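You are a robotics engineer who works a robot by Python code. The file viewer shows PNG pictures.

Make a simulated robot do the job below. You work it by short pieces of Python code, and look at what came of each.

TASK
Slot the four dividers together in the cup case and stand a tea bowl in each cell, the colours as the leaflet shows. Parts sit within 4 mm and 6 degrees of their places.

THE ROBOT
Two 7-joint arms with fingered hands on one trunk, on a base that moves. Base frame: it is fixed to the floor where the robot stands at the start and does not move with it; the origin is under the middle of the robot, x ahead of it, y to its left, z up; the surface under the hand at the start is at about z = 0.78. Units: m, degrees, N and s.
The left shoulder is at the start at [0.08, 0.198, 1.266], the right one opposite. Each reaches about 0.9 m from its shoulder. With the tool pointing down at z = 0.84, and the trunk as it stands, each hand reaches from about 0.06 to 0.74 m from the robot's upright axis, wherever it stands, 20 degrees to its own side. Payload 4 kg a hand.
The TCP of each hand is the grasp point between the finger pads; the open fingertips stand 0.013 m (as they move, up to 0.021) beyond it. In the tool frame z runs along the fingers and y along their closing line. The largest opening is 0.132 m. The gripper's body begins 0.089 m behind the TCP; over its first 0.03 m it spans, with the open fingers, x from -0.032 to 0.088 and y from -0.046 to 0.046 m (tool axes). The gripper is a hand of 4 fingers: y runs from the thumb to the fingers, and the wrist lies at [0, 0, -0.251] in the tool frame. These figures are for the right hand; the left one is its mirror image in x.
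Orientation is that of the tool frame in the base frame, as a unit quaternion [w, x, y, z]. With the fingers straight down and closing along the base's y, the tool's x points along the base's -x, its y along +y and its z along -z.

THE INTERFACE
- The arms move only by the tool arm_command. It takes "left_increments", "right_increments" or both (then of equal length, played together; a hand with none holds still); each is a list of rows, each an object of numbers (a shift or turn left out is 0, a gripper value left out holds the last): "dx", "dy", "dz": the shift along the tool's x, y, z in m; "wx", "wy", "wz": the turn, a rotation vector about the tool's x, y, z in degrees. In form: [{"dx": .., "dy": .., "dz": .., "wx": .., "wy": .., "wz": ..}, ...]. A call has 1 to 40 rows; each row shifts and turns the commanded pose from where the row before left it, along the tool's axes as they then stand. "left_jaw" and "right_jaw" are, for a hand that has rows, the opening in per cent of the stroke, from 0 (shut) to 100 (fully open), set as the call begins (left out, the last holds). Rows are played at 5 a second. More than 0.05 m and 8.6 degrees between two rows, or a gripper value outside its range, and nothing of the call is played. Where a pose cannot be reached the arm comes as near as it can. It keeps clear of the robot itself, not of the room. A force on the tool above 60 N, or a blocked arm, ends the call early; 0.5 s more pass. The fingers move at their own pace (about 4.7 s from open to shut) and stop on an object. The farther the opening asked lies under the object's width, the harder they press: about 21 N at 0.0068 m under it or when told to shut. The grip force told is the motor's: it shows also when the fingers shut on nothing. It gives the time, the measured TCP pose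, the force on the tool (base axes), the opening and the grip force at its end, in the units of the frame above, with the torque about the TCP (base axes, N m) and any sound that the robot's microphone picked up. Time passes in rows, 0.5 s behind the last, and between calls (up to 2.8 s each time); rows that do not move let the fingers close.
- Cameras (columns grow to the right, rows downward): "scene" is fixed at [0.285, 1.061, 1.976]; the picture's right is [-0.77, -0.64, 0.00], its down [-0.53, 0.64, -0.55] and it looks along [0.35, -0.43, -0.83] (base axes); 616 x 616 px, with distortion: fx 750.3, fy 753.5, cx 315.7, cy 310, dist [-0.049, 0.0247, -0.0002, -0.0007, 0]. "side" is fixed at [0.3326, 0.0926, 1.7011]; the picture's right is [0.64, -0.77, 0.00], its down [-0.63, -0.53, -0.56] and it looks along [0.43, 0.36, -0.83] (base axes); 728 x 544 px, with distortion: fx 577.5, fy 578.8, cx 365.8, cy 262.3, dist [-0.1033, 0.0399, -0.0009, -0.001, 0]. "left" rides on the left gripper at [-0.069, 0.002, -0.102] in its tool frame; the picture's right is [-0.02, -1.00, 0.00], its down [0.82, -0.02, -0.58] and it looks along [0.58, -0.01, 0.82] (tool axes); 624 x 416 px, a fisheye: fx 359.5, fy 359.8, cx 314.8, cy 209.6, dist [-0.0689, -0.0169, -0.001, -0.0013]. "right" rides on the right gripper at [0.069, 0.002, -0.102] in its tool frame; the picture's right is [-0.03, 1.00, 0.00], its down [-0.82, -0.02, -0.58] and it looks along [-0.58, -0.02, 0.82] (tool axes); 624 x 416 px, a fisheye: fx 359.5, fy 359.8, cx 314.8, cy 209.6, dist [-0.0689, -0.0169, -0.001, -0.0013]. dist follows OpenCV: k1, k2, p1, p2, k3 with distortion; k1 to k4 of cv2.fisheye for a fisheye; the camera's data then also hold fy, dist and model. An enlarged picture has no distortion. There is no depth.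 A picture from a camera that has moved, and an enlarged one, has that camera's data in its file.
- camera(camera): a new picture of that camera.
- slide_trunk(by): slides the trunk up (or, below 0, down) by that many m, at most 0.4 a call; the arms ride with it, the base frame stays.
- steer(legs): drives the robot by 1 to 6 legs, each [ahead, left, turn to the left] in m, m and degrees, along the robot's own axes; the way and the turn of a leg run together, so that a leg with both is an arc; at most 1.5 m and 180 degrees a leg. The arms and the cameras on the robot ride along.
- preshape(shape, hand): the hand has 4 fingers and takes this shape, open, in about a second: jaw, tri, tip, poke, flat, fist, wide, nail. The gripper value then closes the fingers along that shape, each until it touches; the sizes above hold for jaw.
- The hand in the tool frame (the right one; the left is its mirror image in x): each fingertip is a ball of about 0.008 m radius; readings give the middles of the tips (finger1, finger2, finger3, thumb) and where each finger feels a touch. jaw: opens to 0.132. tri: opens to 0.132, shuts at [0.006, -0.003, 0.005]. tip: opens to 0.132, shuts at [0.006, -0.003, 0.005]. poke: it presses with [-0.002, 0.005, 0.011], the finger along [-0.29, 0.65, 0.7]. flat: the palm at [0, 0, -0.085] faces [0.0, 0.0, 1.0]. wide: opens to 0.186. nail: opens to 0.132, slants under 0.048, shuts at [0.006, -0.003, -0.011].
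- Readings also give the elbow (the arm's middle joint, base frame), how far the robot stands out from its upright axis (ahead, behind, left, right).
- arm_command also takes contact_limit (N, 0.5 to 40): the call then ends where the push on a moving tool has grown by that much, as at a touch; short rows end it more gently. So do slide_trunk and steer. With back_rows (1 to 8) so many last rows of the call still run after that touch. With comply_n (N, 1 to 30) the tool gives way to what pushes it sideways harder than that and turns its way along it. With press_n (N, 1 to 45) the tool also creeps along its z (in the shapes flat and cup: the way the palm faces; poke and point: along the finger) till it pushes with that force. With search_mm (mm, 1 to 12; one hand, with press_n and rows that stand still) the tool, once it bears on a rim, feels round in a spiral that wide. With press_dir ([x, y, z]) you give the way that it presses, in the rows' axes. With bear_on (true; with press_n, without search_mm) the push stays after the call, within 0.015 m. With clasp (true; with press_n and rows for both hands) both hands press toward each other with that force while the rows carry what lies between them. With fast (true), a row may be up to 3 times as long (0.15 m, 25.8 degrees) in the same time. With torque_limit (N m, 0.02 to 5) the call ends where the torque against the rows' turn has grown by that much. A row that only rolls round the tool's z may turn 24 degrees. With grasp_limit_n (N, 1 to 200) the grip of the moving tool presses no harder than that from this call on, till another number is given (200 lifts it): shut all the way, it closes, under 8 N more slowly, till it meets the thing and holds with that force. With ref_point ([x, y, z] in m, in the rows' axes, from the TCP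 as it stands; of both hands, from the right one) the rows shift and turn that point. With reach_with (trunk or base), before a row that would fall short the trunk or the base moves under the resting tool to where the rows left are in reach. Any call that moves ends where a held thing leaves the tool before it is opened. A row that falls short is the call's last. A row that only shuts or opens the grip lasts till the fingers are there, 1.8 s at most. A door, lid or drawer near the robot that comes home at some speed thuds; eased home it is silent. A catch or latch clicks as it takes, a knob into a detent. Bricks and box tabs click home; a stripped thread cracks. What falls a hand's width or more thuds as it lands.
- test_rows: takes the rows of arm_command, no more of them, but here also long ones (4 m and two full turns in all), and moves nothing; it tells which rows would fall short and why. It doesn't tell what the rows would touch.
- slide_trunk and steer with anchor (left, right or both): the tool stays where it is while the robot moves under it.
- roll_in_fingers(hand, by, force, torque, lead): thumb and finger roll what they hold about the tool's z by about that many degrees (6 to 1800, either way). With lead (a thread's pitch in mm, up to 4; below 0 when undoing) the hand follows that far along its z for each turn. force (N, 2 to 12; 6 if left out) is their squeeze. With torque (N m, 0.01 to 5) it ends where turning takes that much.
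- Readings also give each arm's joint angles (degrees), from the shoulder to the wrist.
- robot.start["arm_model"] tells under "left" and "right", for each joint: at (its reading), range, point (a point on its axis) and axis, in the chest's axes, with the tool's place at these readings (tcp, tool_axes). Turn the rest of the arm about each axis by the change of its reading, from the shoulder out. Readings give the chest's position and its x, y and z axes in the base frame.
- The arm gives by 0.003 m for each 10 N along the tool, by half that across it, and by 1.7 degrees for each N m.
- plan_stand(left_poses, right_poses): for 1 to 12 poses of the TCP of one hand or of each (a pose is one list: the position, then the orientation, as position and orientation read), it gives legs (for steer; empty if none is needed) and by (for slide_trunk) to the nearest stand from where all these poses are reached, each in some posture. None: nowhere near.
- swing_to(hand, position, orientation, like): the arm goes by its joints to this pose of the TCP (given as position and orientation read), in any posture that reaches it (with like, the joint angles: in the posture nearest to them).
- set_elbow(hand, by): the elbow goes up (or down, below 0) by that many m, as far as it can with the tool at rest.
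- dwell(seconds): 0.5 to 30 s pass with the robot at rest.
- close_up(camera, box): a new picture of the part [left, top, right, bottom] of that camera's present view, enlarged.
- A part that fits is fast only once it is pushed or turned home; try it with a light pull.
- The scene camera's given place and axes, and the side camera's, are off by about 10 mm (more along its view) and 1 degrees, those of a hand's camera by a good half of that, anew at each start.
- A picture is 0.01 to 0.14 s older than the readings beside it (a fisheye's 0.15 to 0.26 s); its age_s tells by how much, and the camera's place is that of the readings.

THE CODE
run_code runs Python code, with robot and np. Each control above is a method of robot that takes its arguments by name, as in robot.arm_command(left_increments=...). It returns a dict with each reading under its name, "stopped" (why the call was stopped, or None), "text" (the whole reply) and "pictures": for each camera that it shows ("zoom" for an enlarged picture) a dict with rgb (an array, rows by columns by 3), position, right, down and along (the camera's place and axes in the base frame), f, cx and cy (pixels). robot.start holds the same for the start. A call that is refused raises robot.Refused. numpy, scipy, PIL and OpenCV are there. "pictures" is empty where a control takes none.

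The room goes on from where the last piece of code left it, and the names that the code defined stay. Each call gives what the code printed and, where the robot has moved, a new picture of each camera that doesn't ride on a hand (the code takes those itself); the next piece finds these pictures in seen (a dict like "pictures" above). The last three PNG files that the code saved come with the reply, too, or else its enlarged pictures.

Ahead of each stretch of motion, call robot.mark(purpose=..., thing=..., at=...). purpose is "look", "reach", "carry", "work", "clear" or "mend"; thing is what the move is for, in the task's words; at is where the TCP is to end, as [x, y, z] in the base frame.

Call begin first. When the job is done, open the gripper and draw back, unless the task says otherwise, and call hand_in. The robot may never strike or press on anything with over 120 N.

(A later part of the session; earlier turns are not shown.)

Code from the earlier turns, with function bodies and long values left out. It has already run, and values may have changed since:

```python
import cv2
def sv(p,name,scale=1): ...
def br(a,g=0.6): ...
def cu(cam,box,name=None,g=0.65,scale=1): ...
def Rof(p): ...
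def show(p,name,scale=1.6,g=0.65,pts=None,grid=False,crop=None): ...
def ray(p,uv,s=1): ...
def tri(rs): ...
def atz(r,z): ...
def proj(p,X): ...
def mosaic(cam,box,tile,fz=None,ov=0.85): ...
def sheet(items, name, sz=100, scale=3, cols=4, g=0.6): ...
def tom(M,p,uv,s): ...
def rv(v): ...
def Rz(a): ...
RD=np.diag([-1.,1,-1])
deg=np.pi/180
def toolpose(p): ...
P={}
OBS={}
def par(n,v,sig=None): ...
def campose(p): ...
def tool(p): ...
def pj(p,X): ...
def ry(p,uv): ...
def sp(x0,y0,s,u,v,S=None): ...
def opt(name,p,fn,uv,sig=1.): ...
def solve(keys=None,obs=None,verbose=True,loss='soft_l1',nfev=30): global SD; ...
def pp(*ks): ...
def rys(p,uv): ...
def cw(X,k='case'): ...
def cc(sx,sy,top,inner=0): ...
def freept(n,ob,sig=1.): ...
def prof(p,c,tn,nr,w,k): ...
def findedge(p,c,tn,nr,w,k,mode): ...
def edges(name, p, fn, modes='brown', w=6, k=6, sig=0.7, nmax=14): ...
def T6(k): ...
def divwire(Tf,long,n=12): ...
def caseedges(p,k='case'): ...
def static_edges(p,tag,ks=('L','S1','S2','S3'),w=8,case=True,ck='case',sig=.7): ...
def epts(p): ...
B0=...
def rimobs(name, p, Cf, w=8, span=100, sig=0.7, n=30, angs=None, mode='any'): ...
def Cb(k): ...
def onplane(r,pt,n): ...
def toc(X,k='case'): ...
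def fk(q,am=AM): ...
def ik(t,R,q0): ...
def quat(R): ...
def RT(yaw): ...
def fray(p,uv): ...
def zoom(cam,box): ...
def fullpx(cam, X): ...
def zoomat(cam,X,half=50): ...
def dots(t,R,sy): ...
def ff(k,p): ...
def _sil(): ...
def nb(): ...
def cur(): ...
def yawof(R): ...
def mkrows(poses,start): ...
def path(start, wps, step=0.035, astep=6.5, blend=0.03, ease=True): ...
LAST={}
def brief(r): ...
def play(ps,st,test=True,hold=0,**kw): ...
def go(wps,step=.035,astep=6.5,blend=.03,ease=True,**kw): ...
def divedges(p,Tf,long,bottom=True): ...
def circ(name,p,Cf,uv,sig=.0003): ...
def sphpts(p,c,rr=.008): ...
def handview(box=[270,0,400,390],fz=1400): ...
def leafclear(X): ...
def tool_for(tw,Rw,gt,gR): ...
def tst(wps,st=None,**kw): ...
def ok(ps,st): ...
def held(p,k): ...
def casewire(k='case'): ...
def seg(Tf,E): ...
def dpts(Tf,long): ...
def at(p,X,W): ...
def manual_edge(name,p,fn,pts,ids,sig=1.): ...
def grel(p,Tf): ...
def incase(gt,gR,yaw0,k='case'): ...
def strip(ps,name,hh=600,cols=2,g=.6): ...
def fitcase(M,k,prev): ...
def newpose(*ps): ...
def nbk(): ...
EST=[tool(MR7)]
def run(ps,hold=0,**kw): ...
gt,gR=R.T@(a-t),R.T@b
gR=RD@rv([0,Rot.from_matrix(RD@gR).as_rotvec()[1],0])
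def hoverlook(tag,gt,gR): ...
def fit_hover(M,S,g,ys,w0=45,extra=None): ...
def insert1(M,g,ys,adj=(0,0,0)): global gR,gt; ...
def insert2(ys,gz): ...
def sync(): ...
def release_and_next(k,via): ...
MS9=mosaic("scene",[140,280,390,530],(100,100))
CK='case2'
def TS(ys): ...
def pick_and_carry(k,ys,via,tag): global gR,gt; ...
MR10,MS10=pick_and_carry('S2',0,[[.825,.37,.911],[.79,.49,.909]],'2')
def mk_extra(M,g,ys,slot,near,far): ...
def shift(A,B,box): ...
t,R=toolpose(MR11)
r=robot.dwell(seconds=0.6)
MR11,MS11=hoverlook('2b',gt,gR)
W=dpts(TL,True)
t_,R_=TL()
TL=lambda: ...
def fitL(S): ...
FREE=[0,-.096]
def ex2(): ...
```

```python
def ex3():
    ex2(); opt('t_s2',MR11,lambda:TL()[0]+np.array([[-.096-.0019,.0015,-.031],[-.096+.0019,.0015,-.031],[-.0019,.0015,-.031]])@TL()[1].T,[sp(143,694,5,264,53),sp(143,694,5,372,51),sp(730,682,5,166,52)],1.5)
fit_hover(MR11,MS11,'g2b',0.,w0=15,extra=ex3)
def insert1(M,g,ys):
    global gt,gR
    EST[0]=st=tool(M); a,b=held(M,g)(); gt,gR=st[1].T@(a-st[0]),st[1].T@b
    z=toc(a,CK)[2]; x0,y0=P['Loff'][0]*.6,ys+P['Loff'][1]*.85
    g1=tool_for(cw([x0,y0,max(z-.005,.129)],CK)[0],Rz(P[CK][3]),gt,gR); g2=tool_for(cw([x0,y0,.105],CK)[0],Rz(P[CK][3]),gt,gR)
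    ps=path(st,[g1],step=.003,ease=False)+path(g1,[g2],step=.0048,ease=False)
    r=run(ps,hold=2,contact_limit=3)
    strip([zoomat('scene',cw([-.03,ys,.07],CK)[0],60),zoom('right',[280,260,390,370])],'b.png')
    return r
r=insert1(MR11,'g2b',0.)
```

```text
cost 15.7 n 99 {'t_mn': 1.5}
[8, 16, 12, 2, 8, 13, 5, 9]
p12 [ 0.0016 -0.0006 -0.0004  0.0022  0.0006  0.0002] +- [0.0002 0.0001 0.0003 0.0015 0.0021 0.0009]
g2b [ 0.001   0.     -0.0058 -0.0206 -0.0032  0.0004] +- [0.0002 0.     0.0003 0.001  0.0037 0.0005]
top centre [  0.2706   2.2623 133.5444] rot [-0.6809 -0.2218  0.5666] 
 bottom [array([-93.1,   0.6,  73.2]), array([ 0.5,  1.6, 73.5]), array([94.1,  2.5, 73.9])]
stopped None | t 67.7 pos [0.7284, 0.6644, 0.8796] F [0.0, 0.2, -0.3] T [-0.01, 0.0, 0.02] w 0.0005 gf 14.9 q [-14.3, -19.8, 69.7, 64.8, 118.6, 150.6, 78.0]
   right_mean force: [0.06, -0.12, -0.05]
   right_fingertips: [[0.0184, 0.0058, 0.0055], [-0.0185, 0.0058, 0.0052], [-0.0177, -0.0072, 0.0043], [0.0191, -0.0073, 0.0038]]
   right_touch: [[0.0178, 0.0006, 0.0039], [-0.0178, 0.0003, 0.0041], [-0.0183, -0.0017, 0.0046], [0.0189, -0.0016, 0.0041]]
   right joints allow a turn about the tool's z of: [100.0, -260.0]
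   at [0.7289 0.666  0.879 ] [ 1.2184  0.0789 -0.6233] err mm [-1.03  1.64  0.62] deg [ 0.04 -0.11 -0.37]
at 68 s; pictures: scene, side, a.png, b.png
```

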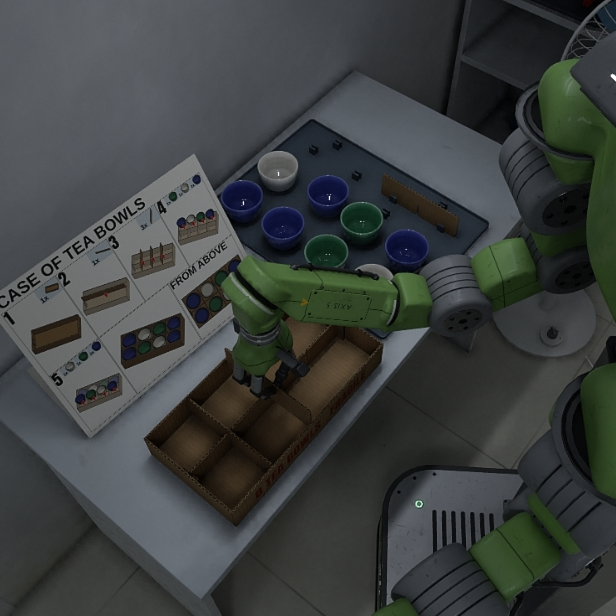

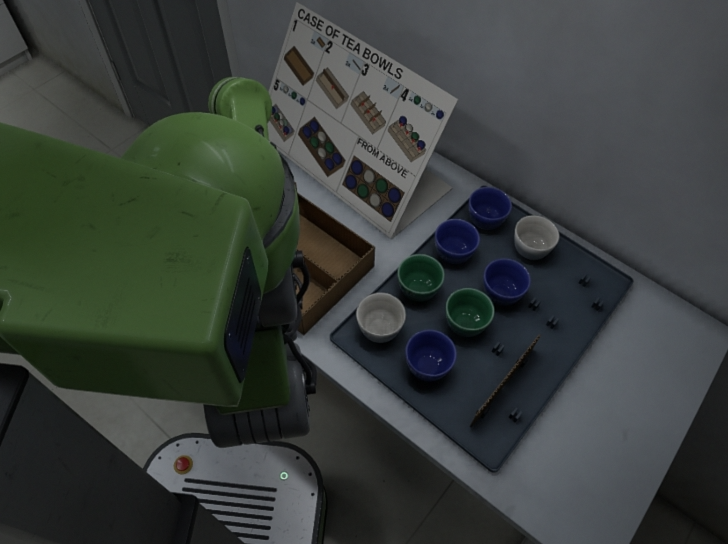

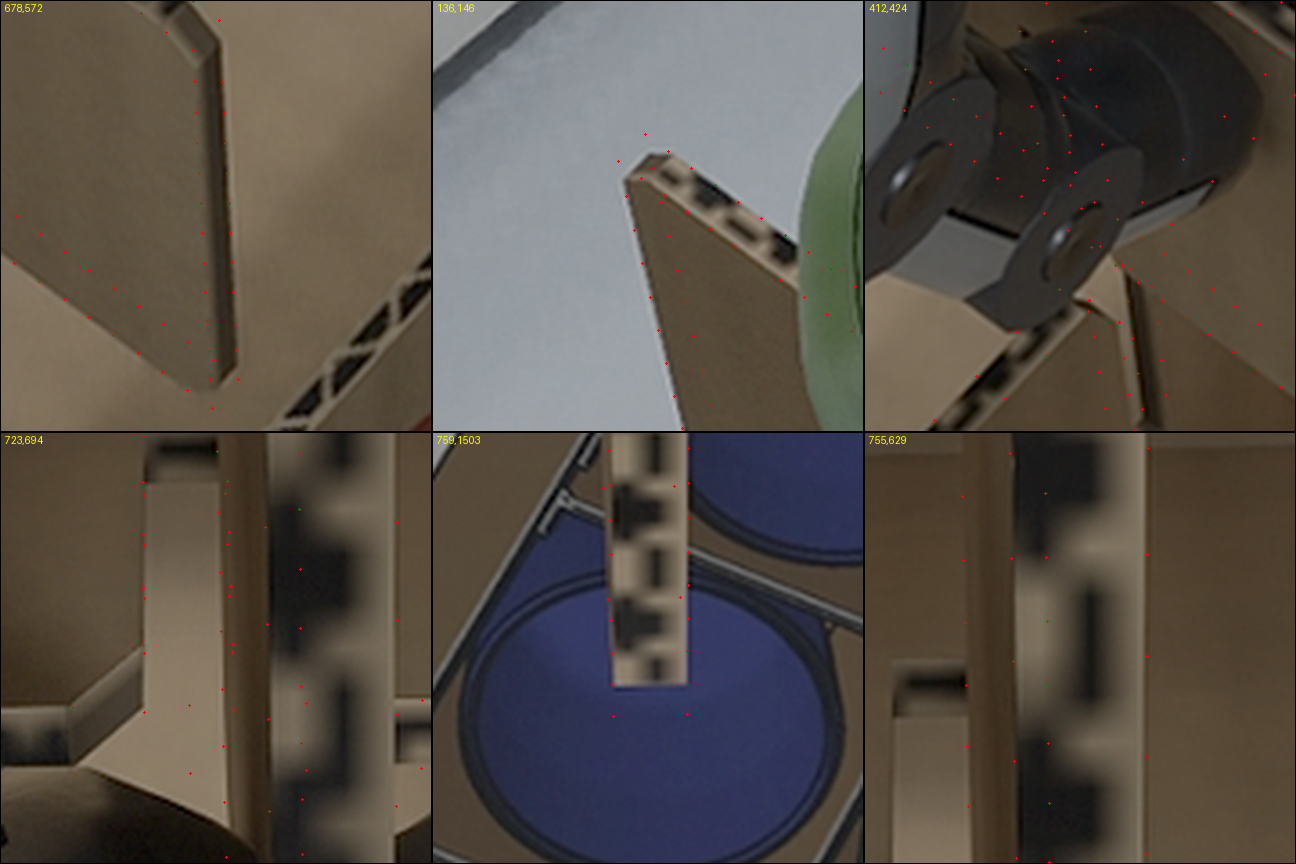

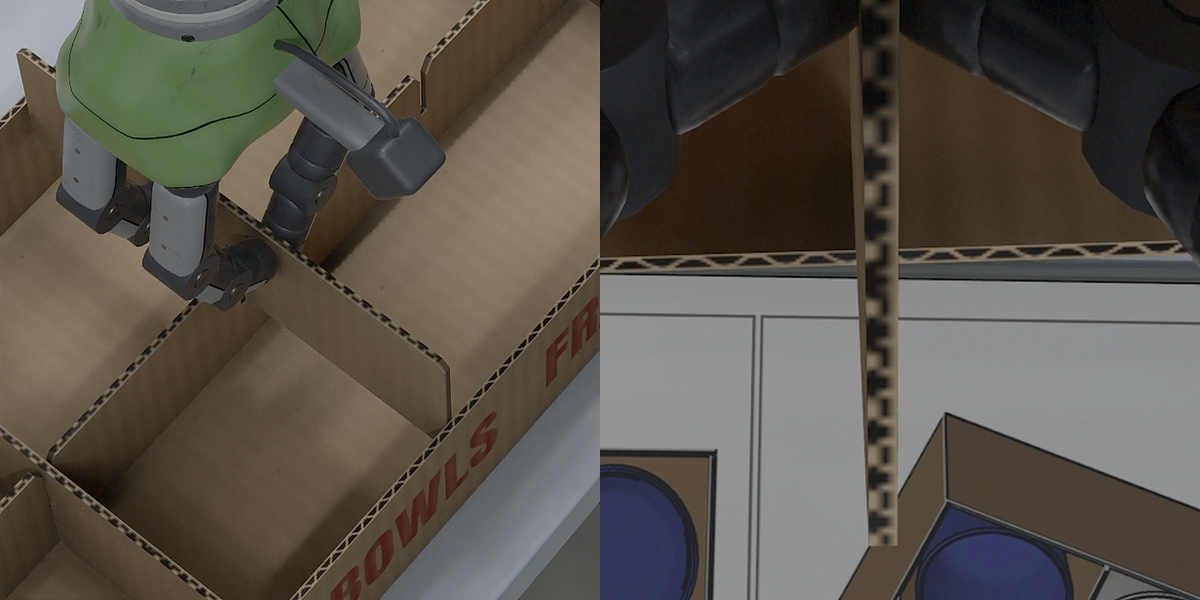

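```python
def insert2(ys,gz):
    t,R=st=EST[0]=cur(); zb=P[CK][2]+.063+gz
    g1=(np.r_[t[:2],zb+.002],R); g2=(np.r_[t[:2],zb-.005],R)
    robot.mark(purpose="work",thing="short divider",at=[float(t[0]),float(t[1]),float(zb)])
    r=run(path(st,[g1],step=.0048,ease=False)+path(g1,[g2],step=.0012,ease=False),hold=2,contact_limit=4)
    print('expected seat z',zb)
    strip([zoomat('scene',cw([-.03,ys,.07],CK)[0],60),zoom('right',[240,150,430,340])],'c.png',hh=700)
    return r,LAST['pose'][0][2]-zb
def release_and_next(k,via):
    t,R=st=sync()
    robot.mark(purpose="clear",thing="short divider",at=[float(t[0]),float(t[1]),.878])
    r=run([st,st]+path(st,[(np.r_[t[:2],.878],R)],step=.02,ease=False),right_jaw=12)
    t3=P[k][:3].copy(); y3=P[k][5]/deg; sync()
    robot.mark(purpose="reach",thing="short divider",at=[float(t3[0]),float(t3[1]),.837])
    r=run(path(EST[0],via+[([t3[0],t3[1]+.002,.868],RT(y3))],step=.04,blend=.03),hold=3)
    M=handview([200,0,480,390]); 
    for w in(30,8):
        static_edges(M,'x',ks=(k,),w=w,sig=1.5,case=False); solve(keys=[M['pose']],obs=[f'e_{k}_x'])
    del OBS[f'e_{k}_x']; pp(M['pose']); t,R=EST[0]=tool(M); print(k,'in tool',R.T@(P[k][:3]-t),yawof(R))
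    show(M,'a.png',.5,pts=pj(M,divwire(lambda:T6(k),False)))
    z=zoomat('side',t); tips=t+np.array(r['right_fingertips'])@R.T; show(z,'b.png',1.6,pts=np.concatenate([pj(z,divwire(lambda:T6(k),False))]+[sphpts(z,c) for c in tips[[0,3]]]))
    return M
r,dz=insert2(0.,-.0058); print(dz); assert dz<.002
MR12=release_and_next('S1',[([.805,.45,.882],RT(0)),([.81,.32,.88],RT(0))])
```

```text
stopped stopped in row 15 (right hand): the force on the tool changed by as much as was asked; the commanded pose now lies on the row's line, as far along as the tool got | t 71.2 pos [0.7282, 0.6642, 0.8365] F [0.6, 0.5, 1.7] T [-0.01, -0.02, 0.0] w 0.0009 gf 15.5 q [-14.1, -17.2, 58.7, 69.4, 125.3, 142.2, 84.6]
   right_fingertips: [[0.0184, 0.0058, 0.0055], [-0.0185, 0.0058, 0.0052], [-0.0177, -0.0072, 0.0043], [0.0191, -0.0073, 0.0038]]
   right_touch: [[0.0183, 0.001, 0.0039], [-0.0182, 0.0007, 0.0039], [-0.0182, -0.0022, 0.0053], [0.0193, -0.0021, 0.0038]]
   right joints allow a turn about the tool's z of: [100.0, -270.0]
   stopped in row 15 (right hand): the force on the tool changed by as much as was asked; the commanded pose now lies on the row's line, as far along as the tool got
   at [0.7287 0.6639 0.8354] [ 1.1683 -0.019  -0.502 ] err mm [-0.13 -2.14  3.99] deg [-0.05 -0.1   0.12]
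expected seat z 0.8364138353142927
-0.0010105796580851534
stopped None | t 73.4 pos [0.7292, 0.6639, 0.8775] F [0.0, -0.5, 0.4] T [0.0, 0.04, -0.02] w 0.0157 gf 0.1 q [-14.1, -19.3, 68.6, 65.7, 118.1, 151.2, 77.4]
   right_fingertips: [[0.0182, 0.0159, 0.005], [-0.0181, 0.0152, 0.0059], [-0.0182, -0.016, 0.0049], [0.0194, -0.0162, 0.0048]]
   right joints allow a turn about the tool's z of: [100.0, -260.0]
   at [0.7292 0.6659 0.8785] [ 1.3151  0.0725 -0.4727] err mm [0.71 1.84 0.49] deg [0.16 0.14 0.01]
stopped None | t 77.7 pos [0.7767, 0.148, 0.8676] F [0.8, -0.1, 0.6] T [0.04, -0.02, 0.04] w 0.0156 gf 0.0 q [71.0, -29.2, 80.5, 59.8, 122.6, 144.5, -1.9]
   right_mean force: [-0.03, -0.09, 0.1]
   right_fingertips: [[0.0182, 0.0159, 0.005], [-0.0181, 0.0152, 0.0059], [-0.0182, -0.016, 0.0049], [0.0192, -0.0161, 0.0059]]
   right joints allow a turn about the tool's z of: [190.0, -170.0]
   at [0.7765 0.1497 0.8673] [ 0.0173  0.2573 -1.2832] err mm [-0.58  0.07 -0.71] deg [ 0.02  0.26 -0.11]
cost 4.2 n 30 {}
cost 4.0 n 29 {}
p13 [-0.     -0.0016  0.0001 -0.0024  0.0001 -0.0014] +- [0.001  0.0001 0.001  0.0013 0.003  0.0008]
S1 in tool [-0.0007 -0.0004  0.0243] [-0.1194  0.2585 -1.364 ]
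at 78 s; pictures: scene, side, c.png, a.png, b.png
```

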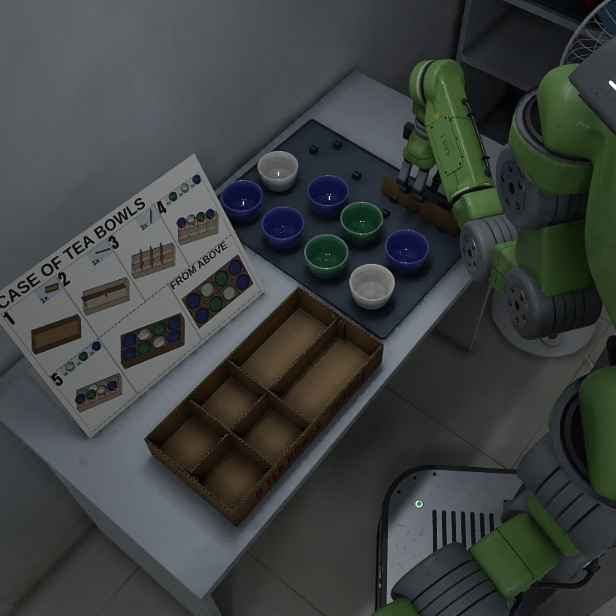

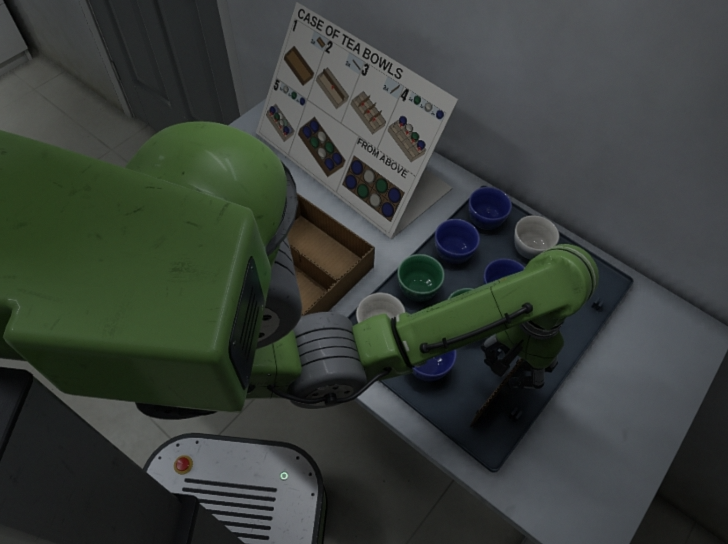

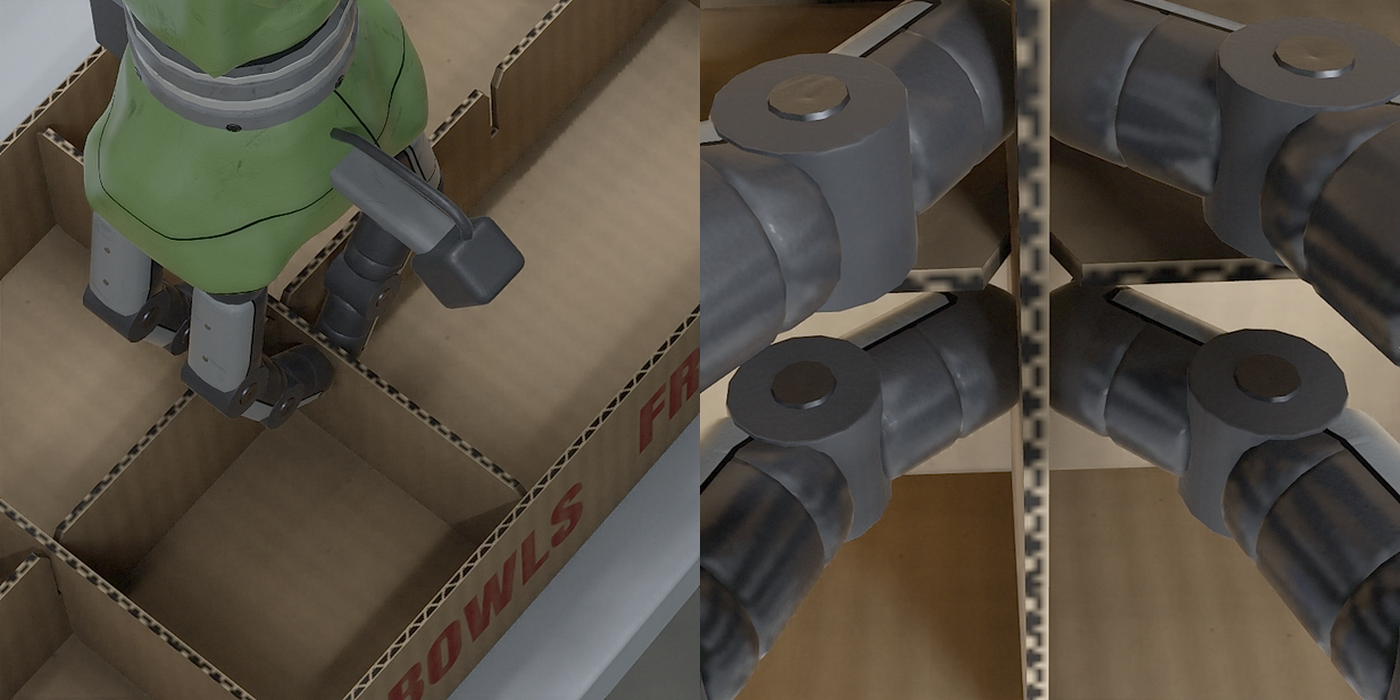

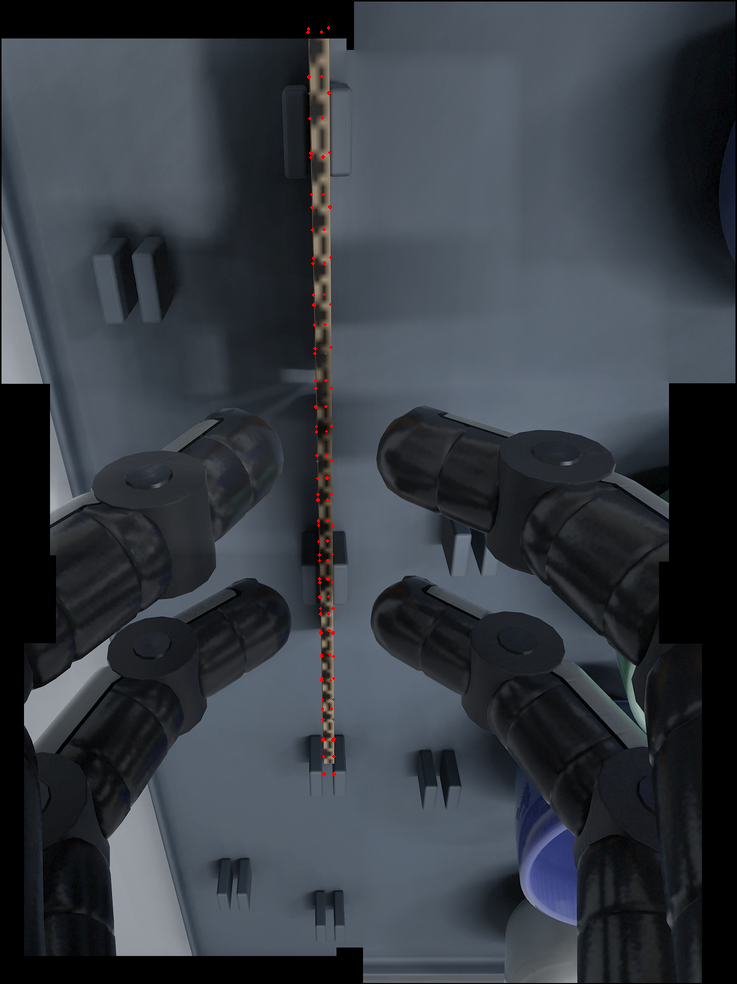

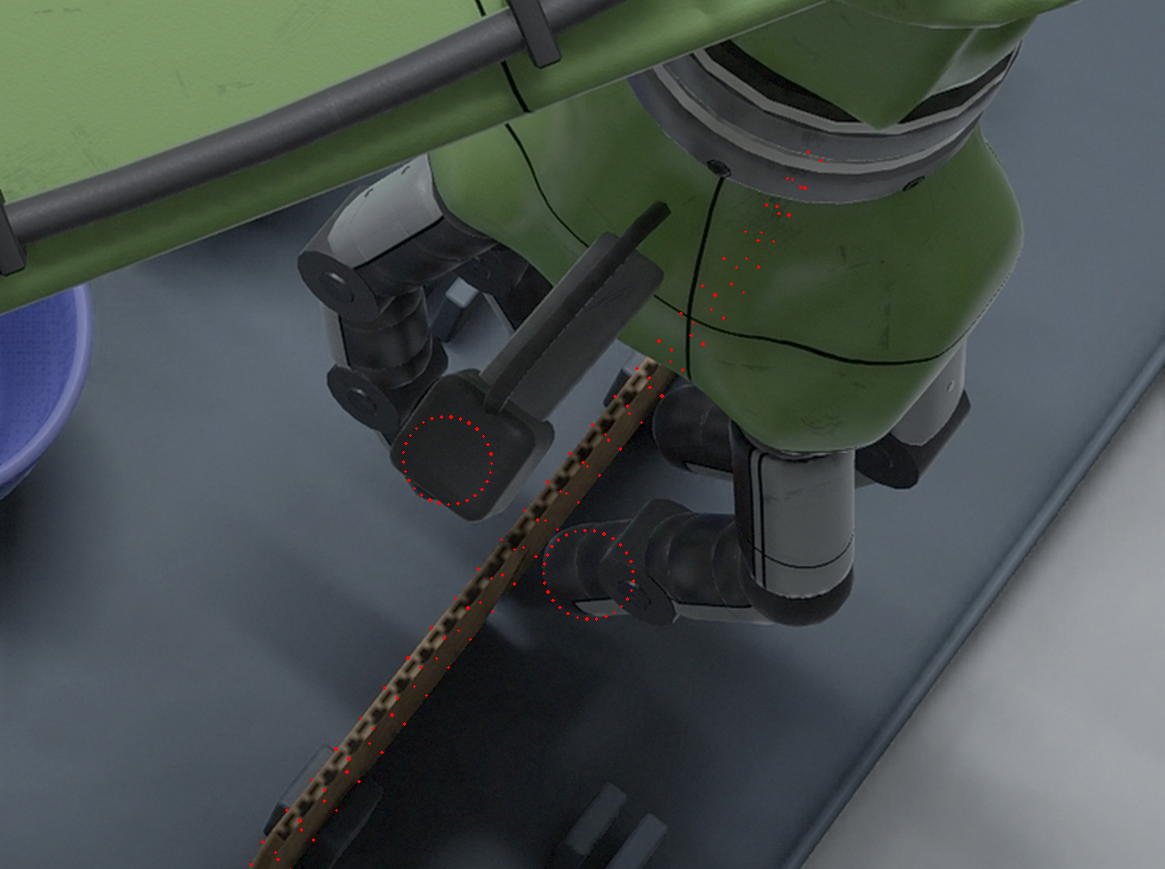

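```python
MS12=mosaic("scene",[140,280,390,530],(100,100)); fitcase(MS12,'case3',CK); CK='case3'; FREE=[-.096]; P['Loff'][1]=-.0007; fitL(MS12)
k='S1';ys=-.096
a,b=T6(k); R=RT(P[k][5]/deg); t=a+[0,-.0002,-.008]
r=run(path(EST[0],[(t,R)],step=.009),hold=1)
r=run([],hold=3,right_jaw=0,grasp_limit_n=15,test=False)
assert len(r.get('right_touch',[]))==4
gt,gR=R.T@(a-t),RD@rv([-.014,0,-.002])
st=EST[0]
goal=tool_for(cw([0,ys-.003,.0656+.06+.008],CK)[0],Rz(P[CK][3]),gt,gR)
for xm in(.80,.81,.82,.83):
    ps=path(st,[(t+[0,0,.021],R)],step=.007,ease=False)
    ps+=path(ps[-1],[(t+[0,0,.074],R),([xm,.31,.908],R),([xm-.005,.46,.906],R),goal],step=.033,blend=.013)
    cl=min(leafclear(divwire(lambda:(a+b@gt,b@gR),False)) for a,b in ps); o=ok(ps,st); print(xm,len(ps),cl,o)
    if o: break
assert o and cl>.02
robot.mark(purpose="carry",thing="short divider",at=[float(goal[0][0]),float(goal[0][1]),.835])
r=run(ps,hold=3)
MR13,MS13=hoverlook('1',gt,gR)
fit_hover(MR13,MS13,'g1',ys,w0=20)
```

```text
case3 [ 0.7277  0.6654  0.7792 -0.0042] moved mm [-0.9744  0.0206 -0.0004 -0.0482] rms 0.6513850149026078 71
cost 1.0 n 29 {}
cost 1.1 n 29 {}
Loff [ 0.0004 -0.001   0.0017] +- [0.     0.0003 0.0099]
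stopped None | t 79.2 pos [0.7771, 0.148, 0.8385] F [-0.2, -0.3, 0.9] T [0.03, 0.03, 0.01] w 0.0156 gf 0.0 q [71.2, -27.1, 73.3, 62.1, 127.1, 138.9, 1.9]
   right_fingertips: [[0.0182, 0.0159, 0.005], [-0.0181, 0.0152, 0.0059], [-0.0182, -0.016, 0.0049], [0.0192, -0.0161, 0.0059]]
   right joints allow a turn about the tool's z of: [190.0, -180.0]
   at [0.7767 0.1478 0.8381] [ 0.2512 -0.1227 -0.9803] err mm [-0.37  0.34  3.14] deg [ 0.25 -0.13  0.2 ]
stopped None | t 80.4 pos [0.7771, 0.1478, 0.8382] F [-0.1, -1.0, -1.2] T [-0.04, -0.01, 0.07] w 0.0 gf 14.9 q [71.1, -27.0, 73.3, 62.0, 127.0, 138.9, 1.9]
   right_mean force: [-0.1, -0.07, 0.4]
   right_fingertips: [[0.0175, 0.0092, 0.0046], [-0.0178, 0.0076, 0.0054], [-0.0183, -0.0052, 0.0042], [0.0191, -0.0046, 0.0044]]
   right_touch: [[0.0179, 0.0031, 0.0035], [-0.0181, 0.0029, 0.0041], [-0.0177, -0.0001, 0.0043], [0.0189, 0.0, 0.0056]]
   right joints allow a turn about the tool's z of: [190.0, -180.0]
0.8 20 0.04237789917526809 False
0.81 20 0.03415339972989161 False
0.82 20 0.02640883699180334 False
0.83 21 0.022919293224970883 True
stopped None | t 85.3 pos [0.7253, 0.5671, 0.907] F [-0.5, 0.4, -0.8] T [-0.02, 0.03, -0.01] w 0.0 gf 15.2 q [-3.2, -39.7, 82.1, 76.6, 105.7, 165.0, 53.8]
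   right_mean force: [0.05, 0.27, 0.48]
   right_fingertips: [[0.0175, 0.0092, 0.0046], [-0.0184, 0.008, 0.0041], [-0.0183, -0.0052, 0.0042], [0.0195, -0.0044, 0.0053]]
   right_touch: [[0.0197, 0.0033, 0.0039], [-0.0179, 0.0029, 0.0038], [-0.0182, 0.0007, 0.004], [0.0191, 0.0008, 0.005]]
   right joints allow a turn about the tool's z of: [110.0, -240.0]
   at [0.7255 0.5667 0.9056] [ 0.9687 -0.059  -0.2593] err mm [-1.79  0.42  0.74] deg [ 0.17 -0.06 -0.13]
cost 8.4 n 87 {}
[26, 19, 3, 0, 0, 13, 5, 9]
p14 [ 0.0001  0.0019  0.0013 -0.0011 -0.0018 -0.0002] +- [0.0003 0.0004 0.0005 0.002  0.0024 0.0015]
g1 [ 0.0002  0.     -0.0057 -0.015   0.0001 -0.0196] +- [0.0004 0.0001 0.0011 0.0107 0.0085 0.0015]
top centre [ -1.9502 -96.8087 133.2836] rot [ 0.0515 -0.1462 -1.1522] 
 bottom [array([-95.4, -94.9,  73. ]), array([ -1.8, -96.8,  73.3]), array([ 91.8, -98.6,  73.5])]
at 85 s; pictures: scene, side, a.png
```

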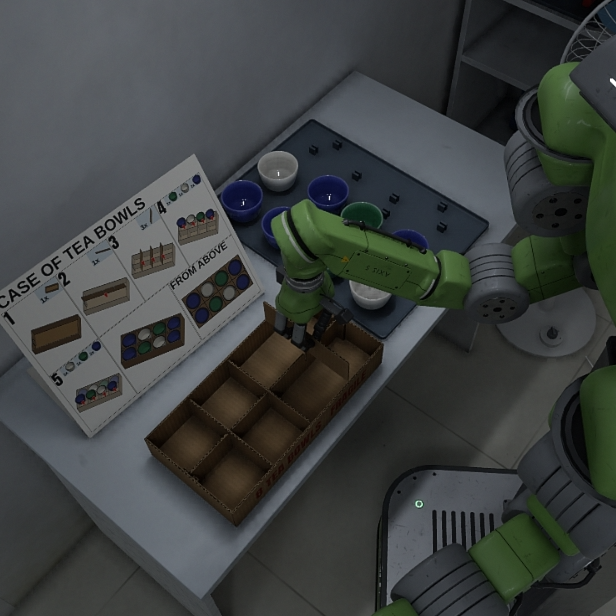

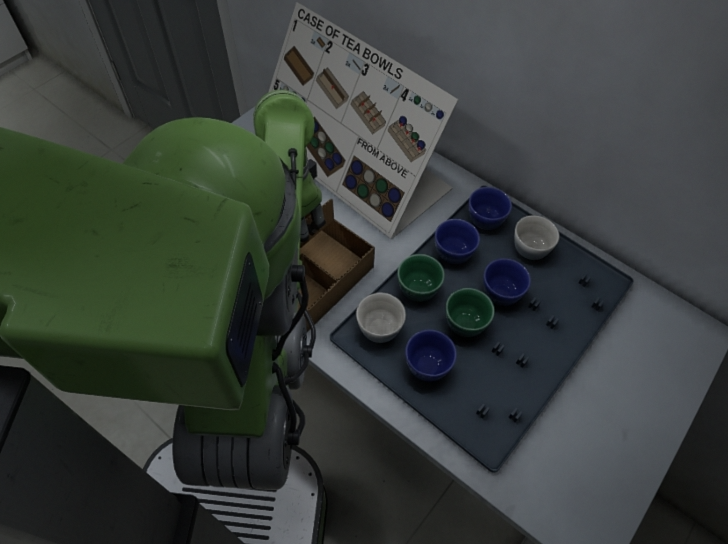

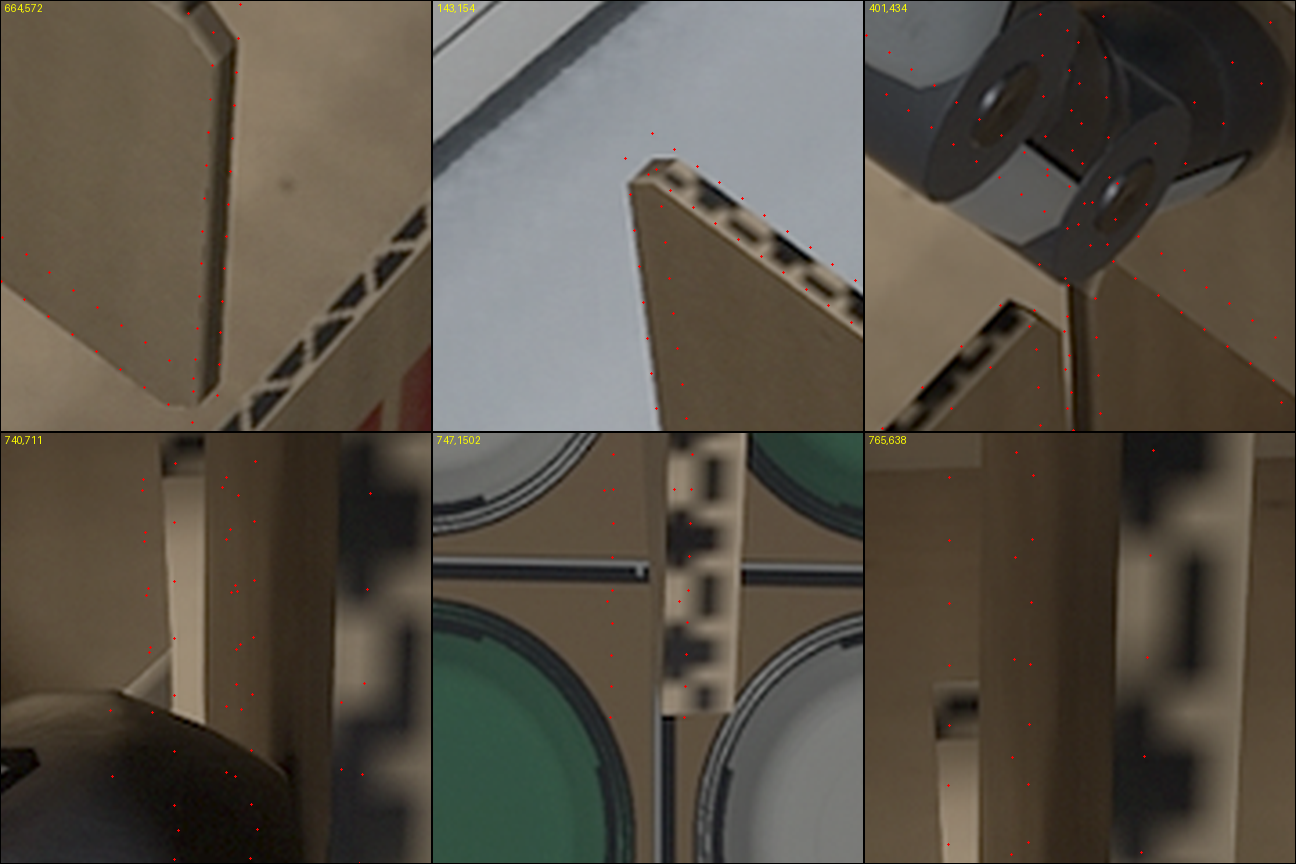

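```python
ex=mk_extra(MR13,'g1',ys,[sp(740,711,3.6,168,148),None],[sp(765,638,3.6,x,216) for x in(115,251,381)],[sp(747,1502,3.6,229,284),sp(747,1502,3.6,303,282)])
fit_hover(MR13,MS13,'g1',ys,w0=15,extra=ex)
z=zoomat('side',cw([.06,ys,.09],CK)[0],45); show(z,'b.png',1.6,pts=pj(z,np.r_[dpts(held(MR13,'g1'),False)]))
```

```text
cost 16.9 n 110 {}
[23, 16, 12, 4, 8, 13, 5, 9]
p14 [ 0.0004  0.0006  0.0001  0.0039 -0.0066  0.0013] +- [0.0002 0.0002 0.0002 0.002  0.0018 0.0009]
g1 [ 0.001   0.0021 -0.0072 -0.032  -0.0007 -0.0213] +- [0.0003 0.     0.0003 0.0009 0.0026 0.0005]
top centre [ -2.4592 -96.0744 133.6439] rot [-0.6356 -0.4656 -1.1668] 
 bottom [array([-95.6, -94.8,  72.9]), array([ -2. , -96.7,  73.6]), array([ 91.6, -98.6,  74.4])]
at 85 s; pictures: a.png, b.png
```

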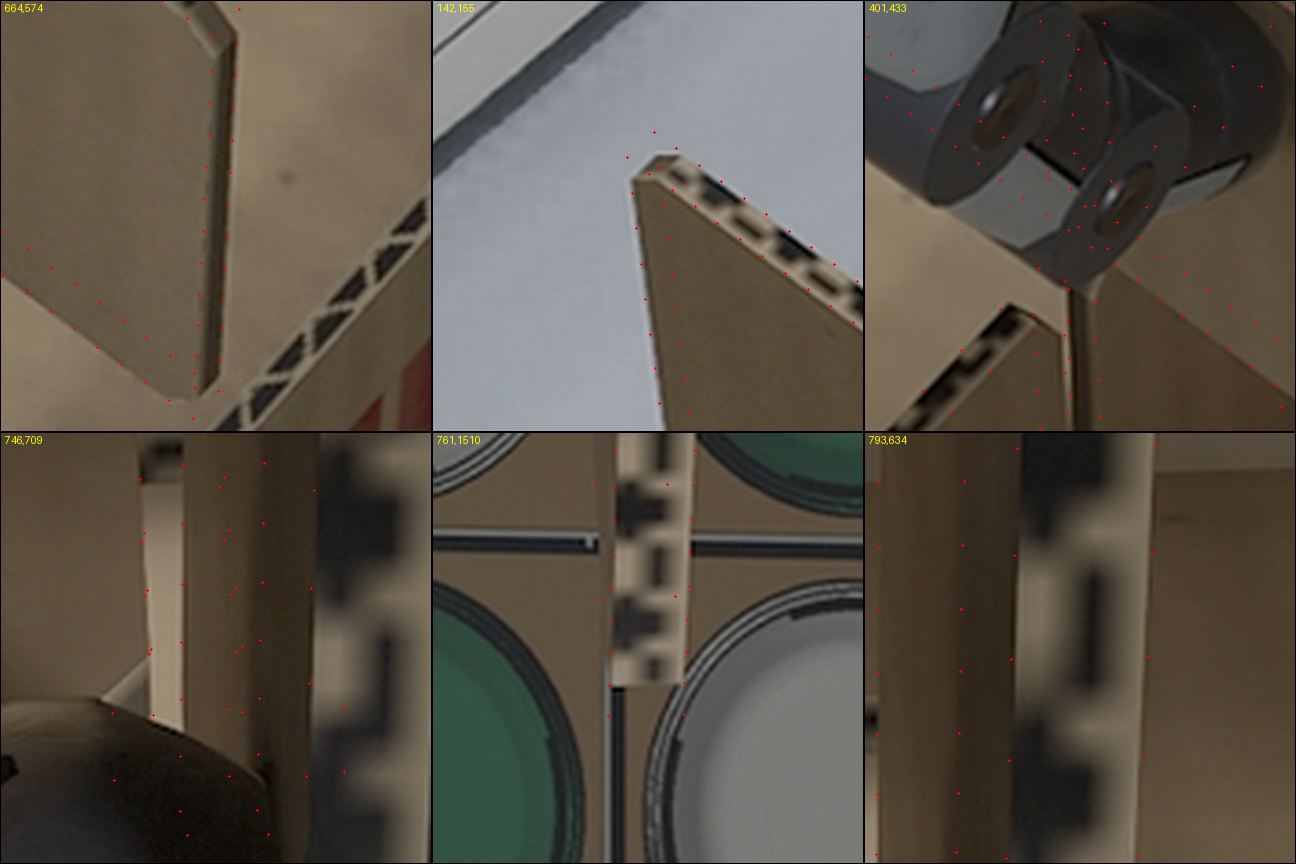

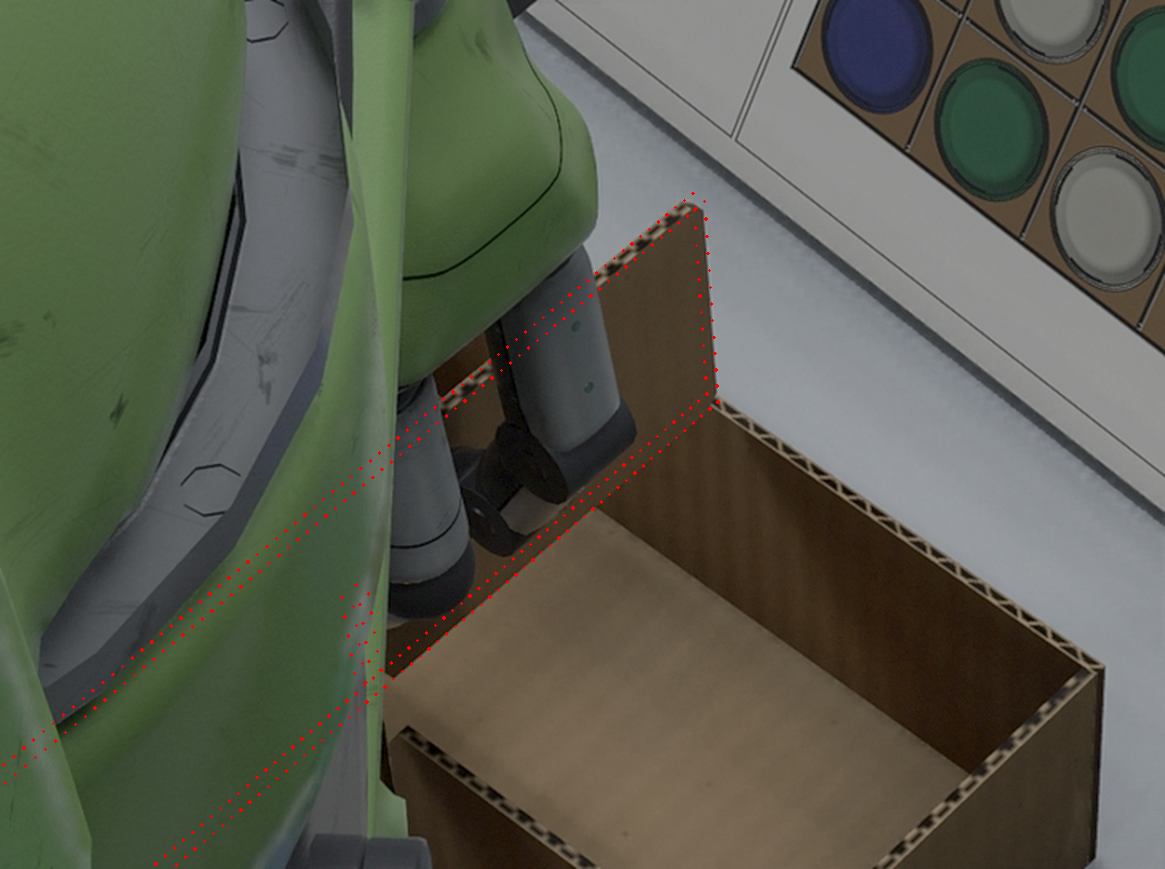

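```python
r=insert1(MR13,'g1',ys)
z=zoomat('side',cw([.06,ys,.07],CK)[0],45); show(z,'a.png',1.3)
```

```text
stopped None | t 87.6 pos [0.7275, 0.5653, 0.8792] F [0.3, -0.1, 0.3] T [0.02, 0.04, -0.02] w 0.0 gf 15.0 q [-2.5, -35.2, 71.1, 82.1, 110.2, 160.7, 55.9]
   right_mean force: [0.23, 0.11, -0.22]
   right_fingertips: [[0.0181, 0.0079, 0.0037], [-0.0184, 0.008, 0.0041], [-0.0183, -0.0052, 0.0042], [0.0195, -0.0044, 0.0053]]
   right_touch: [[0.0188, 0.002, 0.0039], [-0.0189, 0.0022, 0.0039], [-0.0191, -0.0006, 0.0039], [0.0191, 0.0003, 0.0047]]
   right joints allow a turn about the tool's z of: [120.0, -240.0]
   at [0.7275 0.5666 0.8778] [1.4086 0.0986 1.1252] err mm [-1.13 -0.12  0.79] deg [-0.42  0.07  0.15]
at 88 s; pictures: scene, side, b.png, a.png
```

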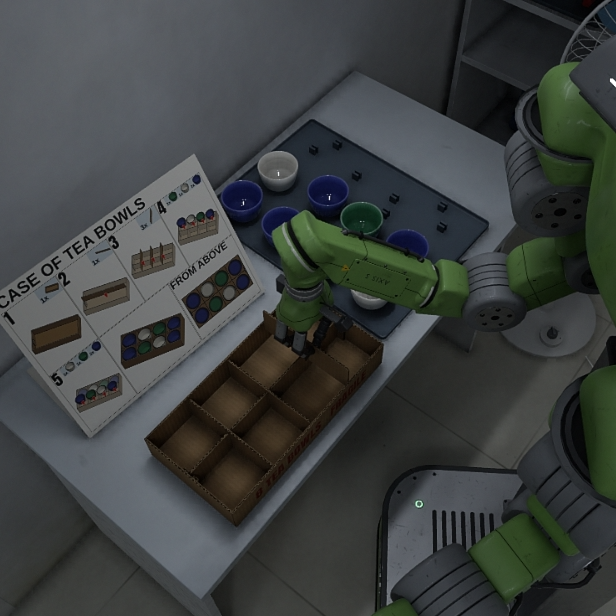

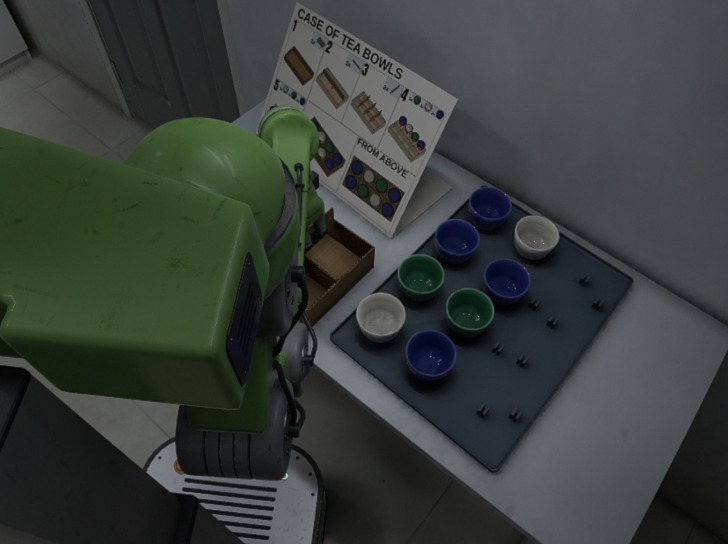

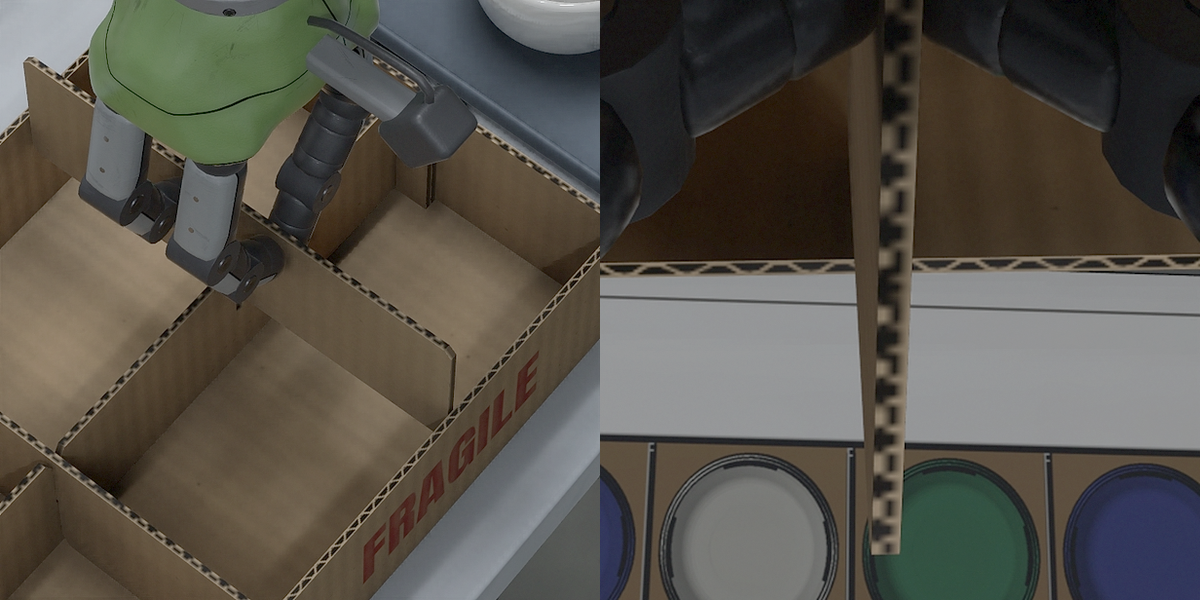

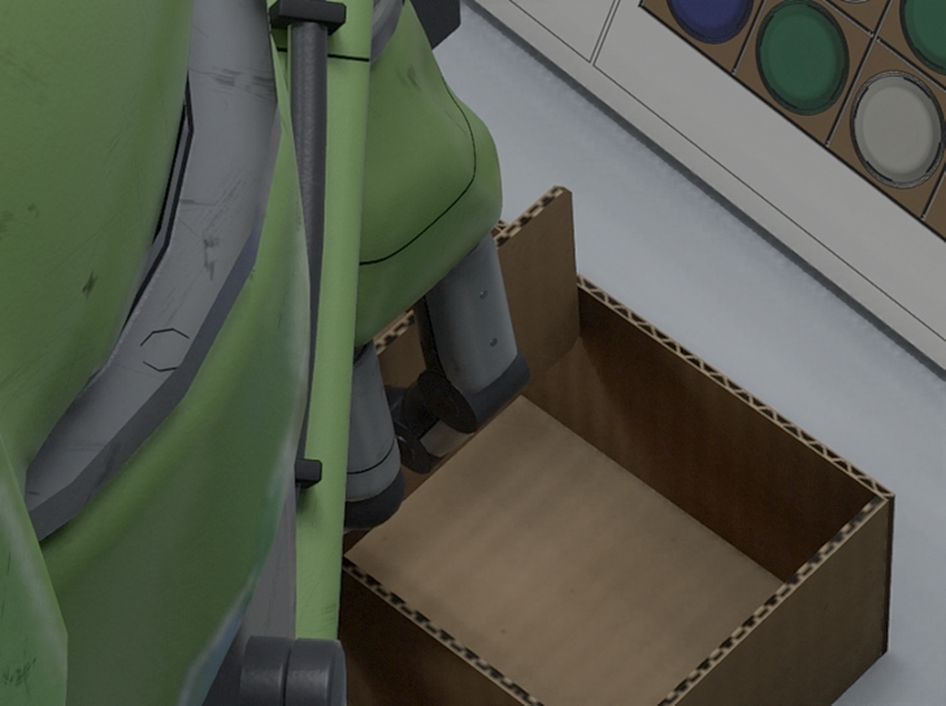

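```python
r,dz=insert2(ys,-.0072); print(dz); assert dz<.002
t,R=st=sync()
robot.mark(purpose="clear",thing="short divider",at=[float(t[0]),float(t[1]),.885])
r=run([st,st]+path(st,[(np.r_[t[:2],.885],R)],step=.02,ease=False),right_jaw=25)
sync()
solve(keys=list(B0)+['bd'],obs=[o for o in OBS if o.startswith('b_')]); pp('bd',*B0)
```

```text
stopped stopped in row 15 (right hand): the force on the tool changed by as much as was asked; the commanded pose now lies on the row's line, as far along as the tool got | t 91.1 pos [0.7296, 0.5657, 0.8364] F [1.1, 0.4, 0.3] T [0.01, 0.01, -0.02] w 0.0 gf 15.3 q [-2.6, -32.8, 62.2, 83.5, 122.3, 146.6, 68.0]
   right_fingertips: [[0.0181, 0.0079, 0.0037], [-0.0184, 0.008, 0.0041], [-0.0178, -0.0069, 0.0045], [0.0195, -0.0044, 0.0053]]
   right_touch: [[0.0194, 0.0024, 0.0043], [-0.0178, 0.0031, 0.0048], [-0.0187, -0.0004, 0.0041], [0.0195, -0.0001, 0.0048]]
   right joints allow a turn about the tool's z of: [120.0, -250.0]
   stopped in row 15 (right hand): the force on the tool changed by as much as was asked; the commanded pose now lies on the row's line, as far along as the tool got
   at [0.7276 0.5674 0.8351] [ 1.4204 -0.0125  1.2853] err mm [0.09 0.82 5.08] deg [ 0.01 -0.11  0.16]
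expected seat z 0.8350133939022187
8.348362246501928e-05
stopped None | t 94.2 pos [0.7289, 0.5661, 0.8851] F [-0.7, -0.4, -0.4] T [-0.01, -0.01, 0.0] w 0.0325 gf 0.1 q [-2.5, -38.1, 76.6, 78.4, 113.6, 156.9, 59.3]
   right_fingertips: [[0.0178, 0.024, 0.006], [-0.0178, 0.0254, 0.0057], [-0.0176, -0.0243, 0.005], [0.019, -0.024, 0.0042]]
   right joints allow a turn about the tool's z of: [120.0, -240.0]
   at [0.7284 0.5665 0.884 ] [1.4523 0.0342 1.2396] err mm [-0.19 -0.06 -0.96] deg [-0.   -0.01 -0.03]
cost 177.8 n 339 {'b_G1_D': 2.5, 'b_B1_S': 1.7, 'b_B2_D': 2.4, 'b_B3_S': 1.4, 'b_B3_D': 1.6, 'b_B4_D': 1.9, 'b_W2_D': 1.4}
bd [0.04   0.0019 0.8398] +- [0.0004 0.0004 0.0002]
W1 [0.7264 0.3761] +- [0.0001 0.0001]
G1 [0.8364 0.3739] +- [0.0001 0.0001]
B1 [0.9466 0.3719] +- [0.0001 0.0001]
B2 [1.057  0.3692] +- [0.0001 0.0001]
B3 [0.7239 0.2684] +- [0.0001 0.0001]
G2 [0.8344 0.2658] +- [0.0001 0.0001]
B4 [0.9306 0.2505] +- [0.0001 0.0001]
W2 [1.0548 0.2613] +- [0.0001 0.0001]
at 94 s; pictures: scene, side, c.png
```

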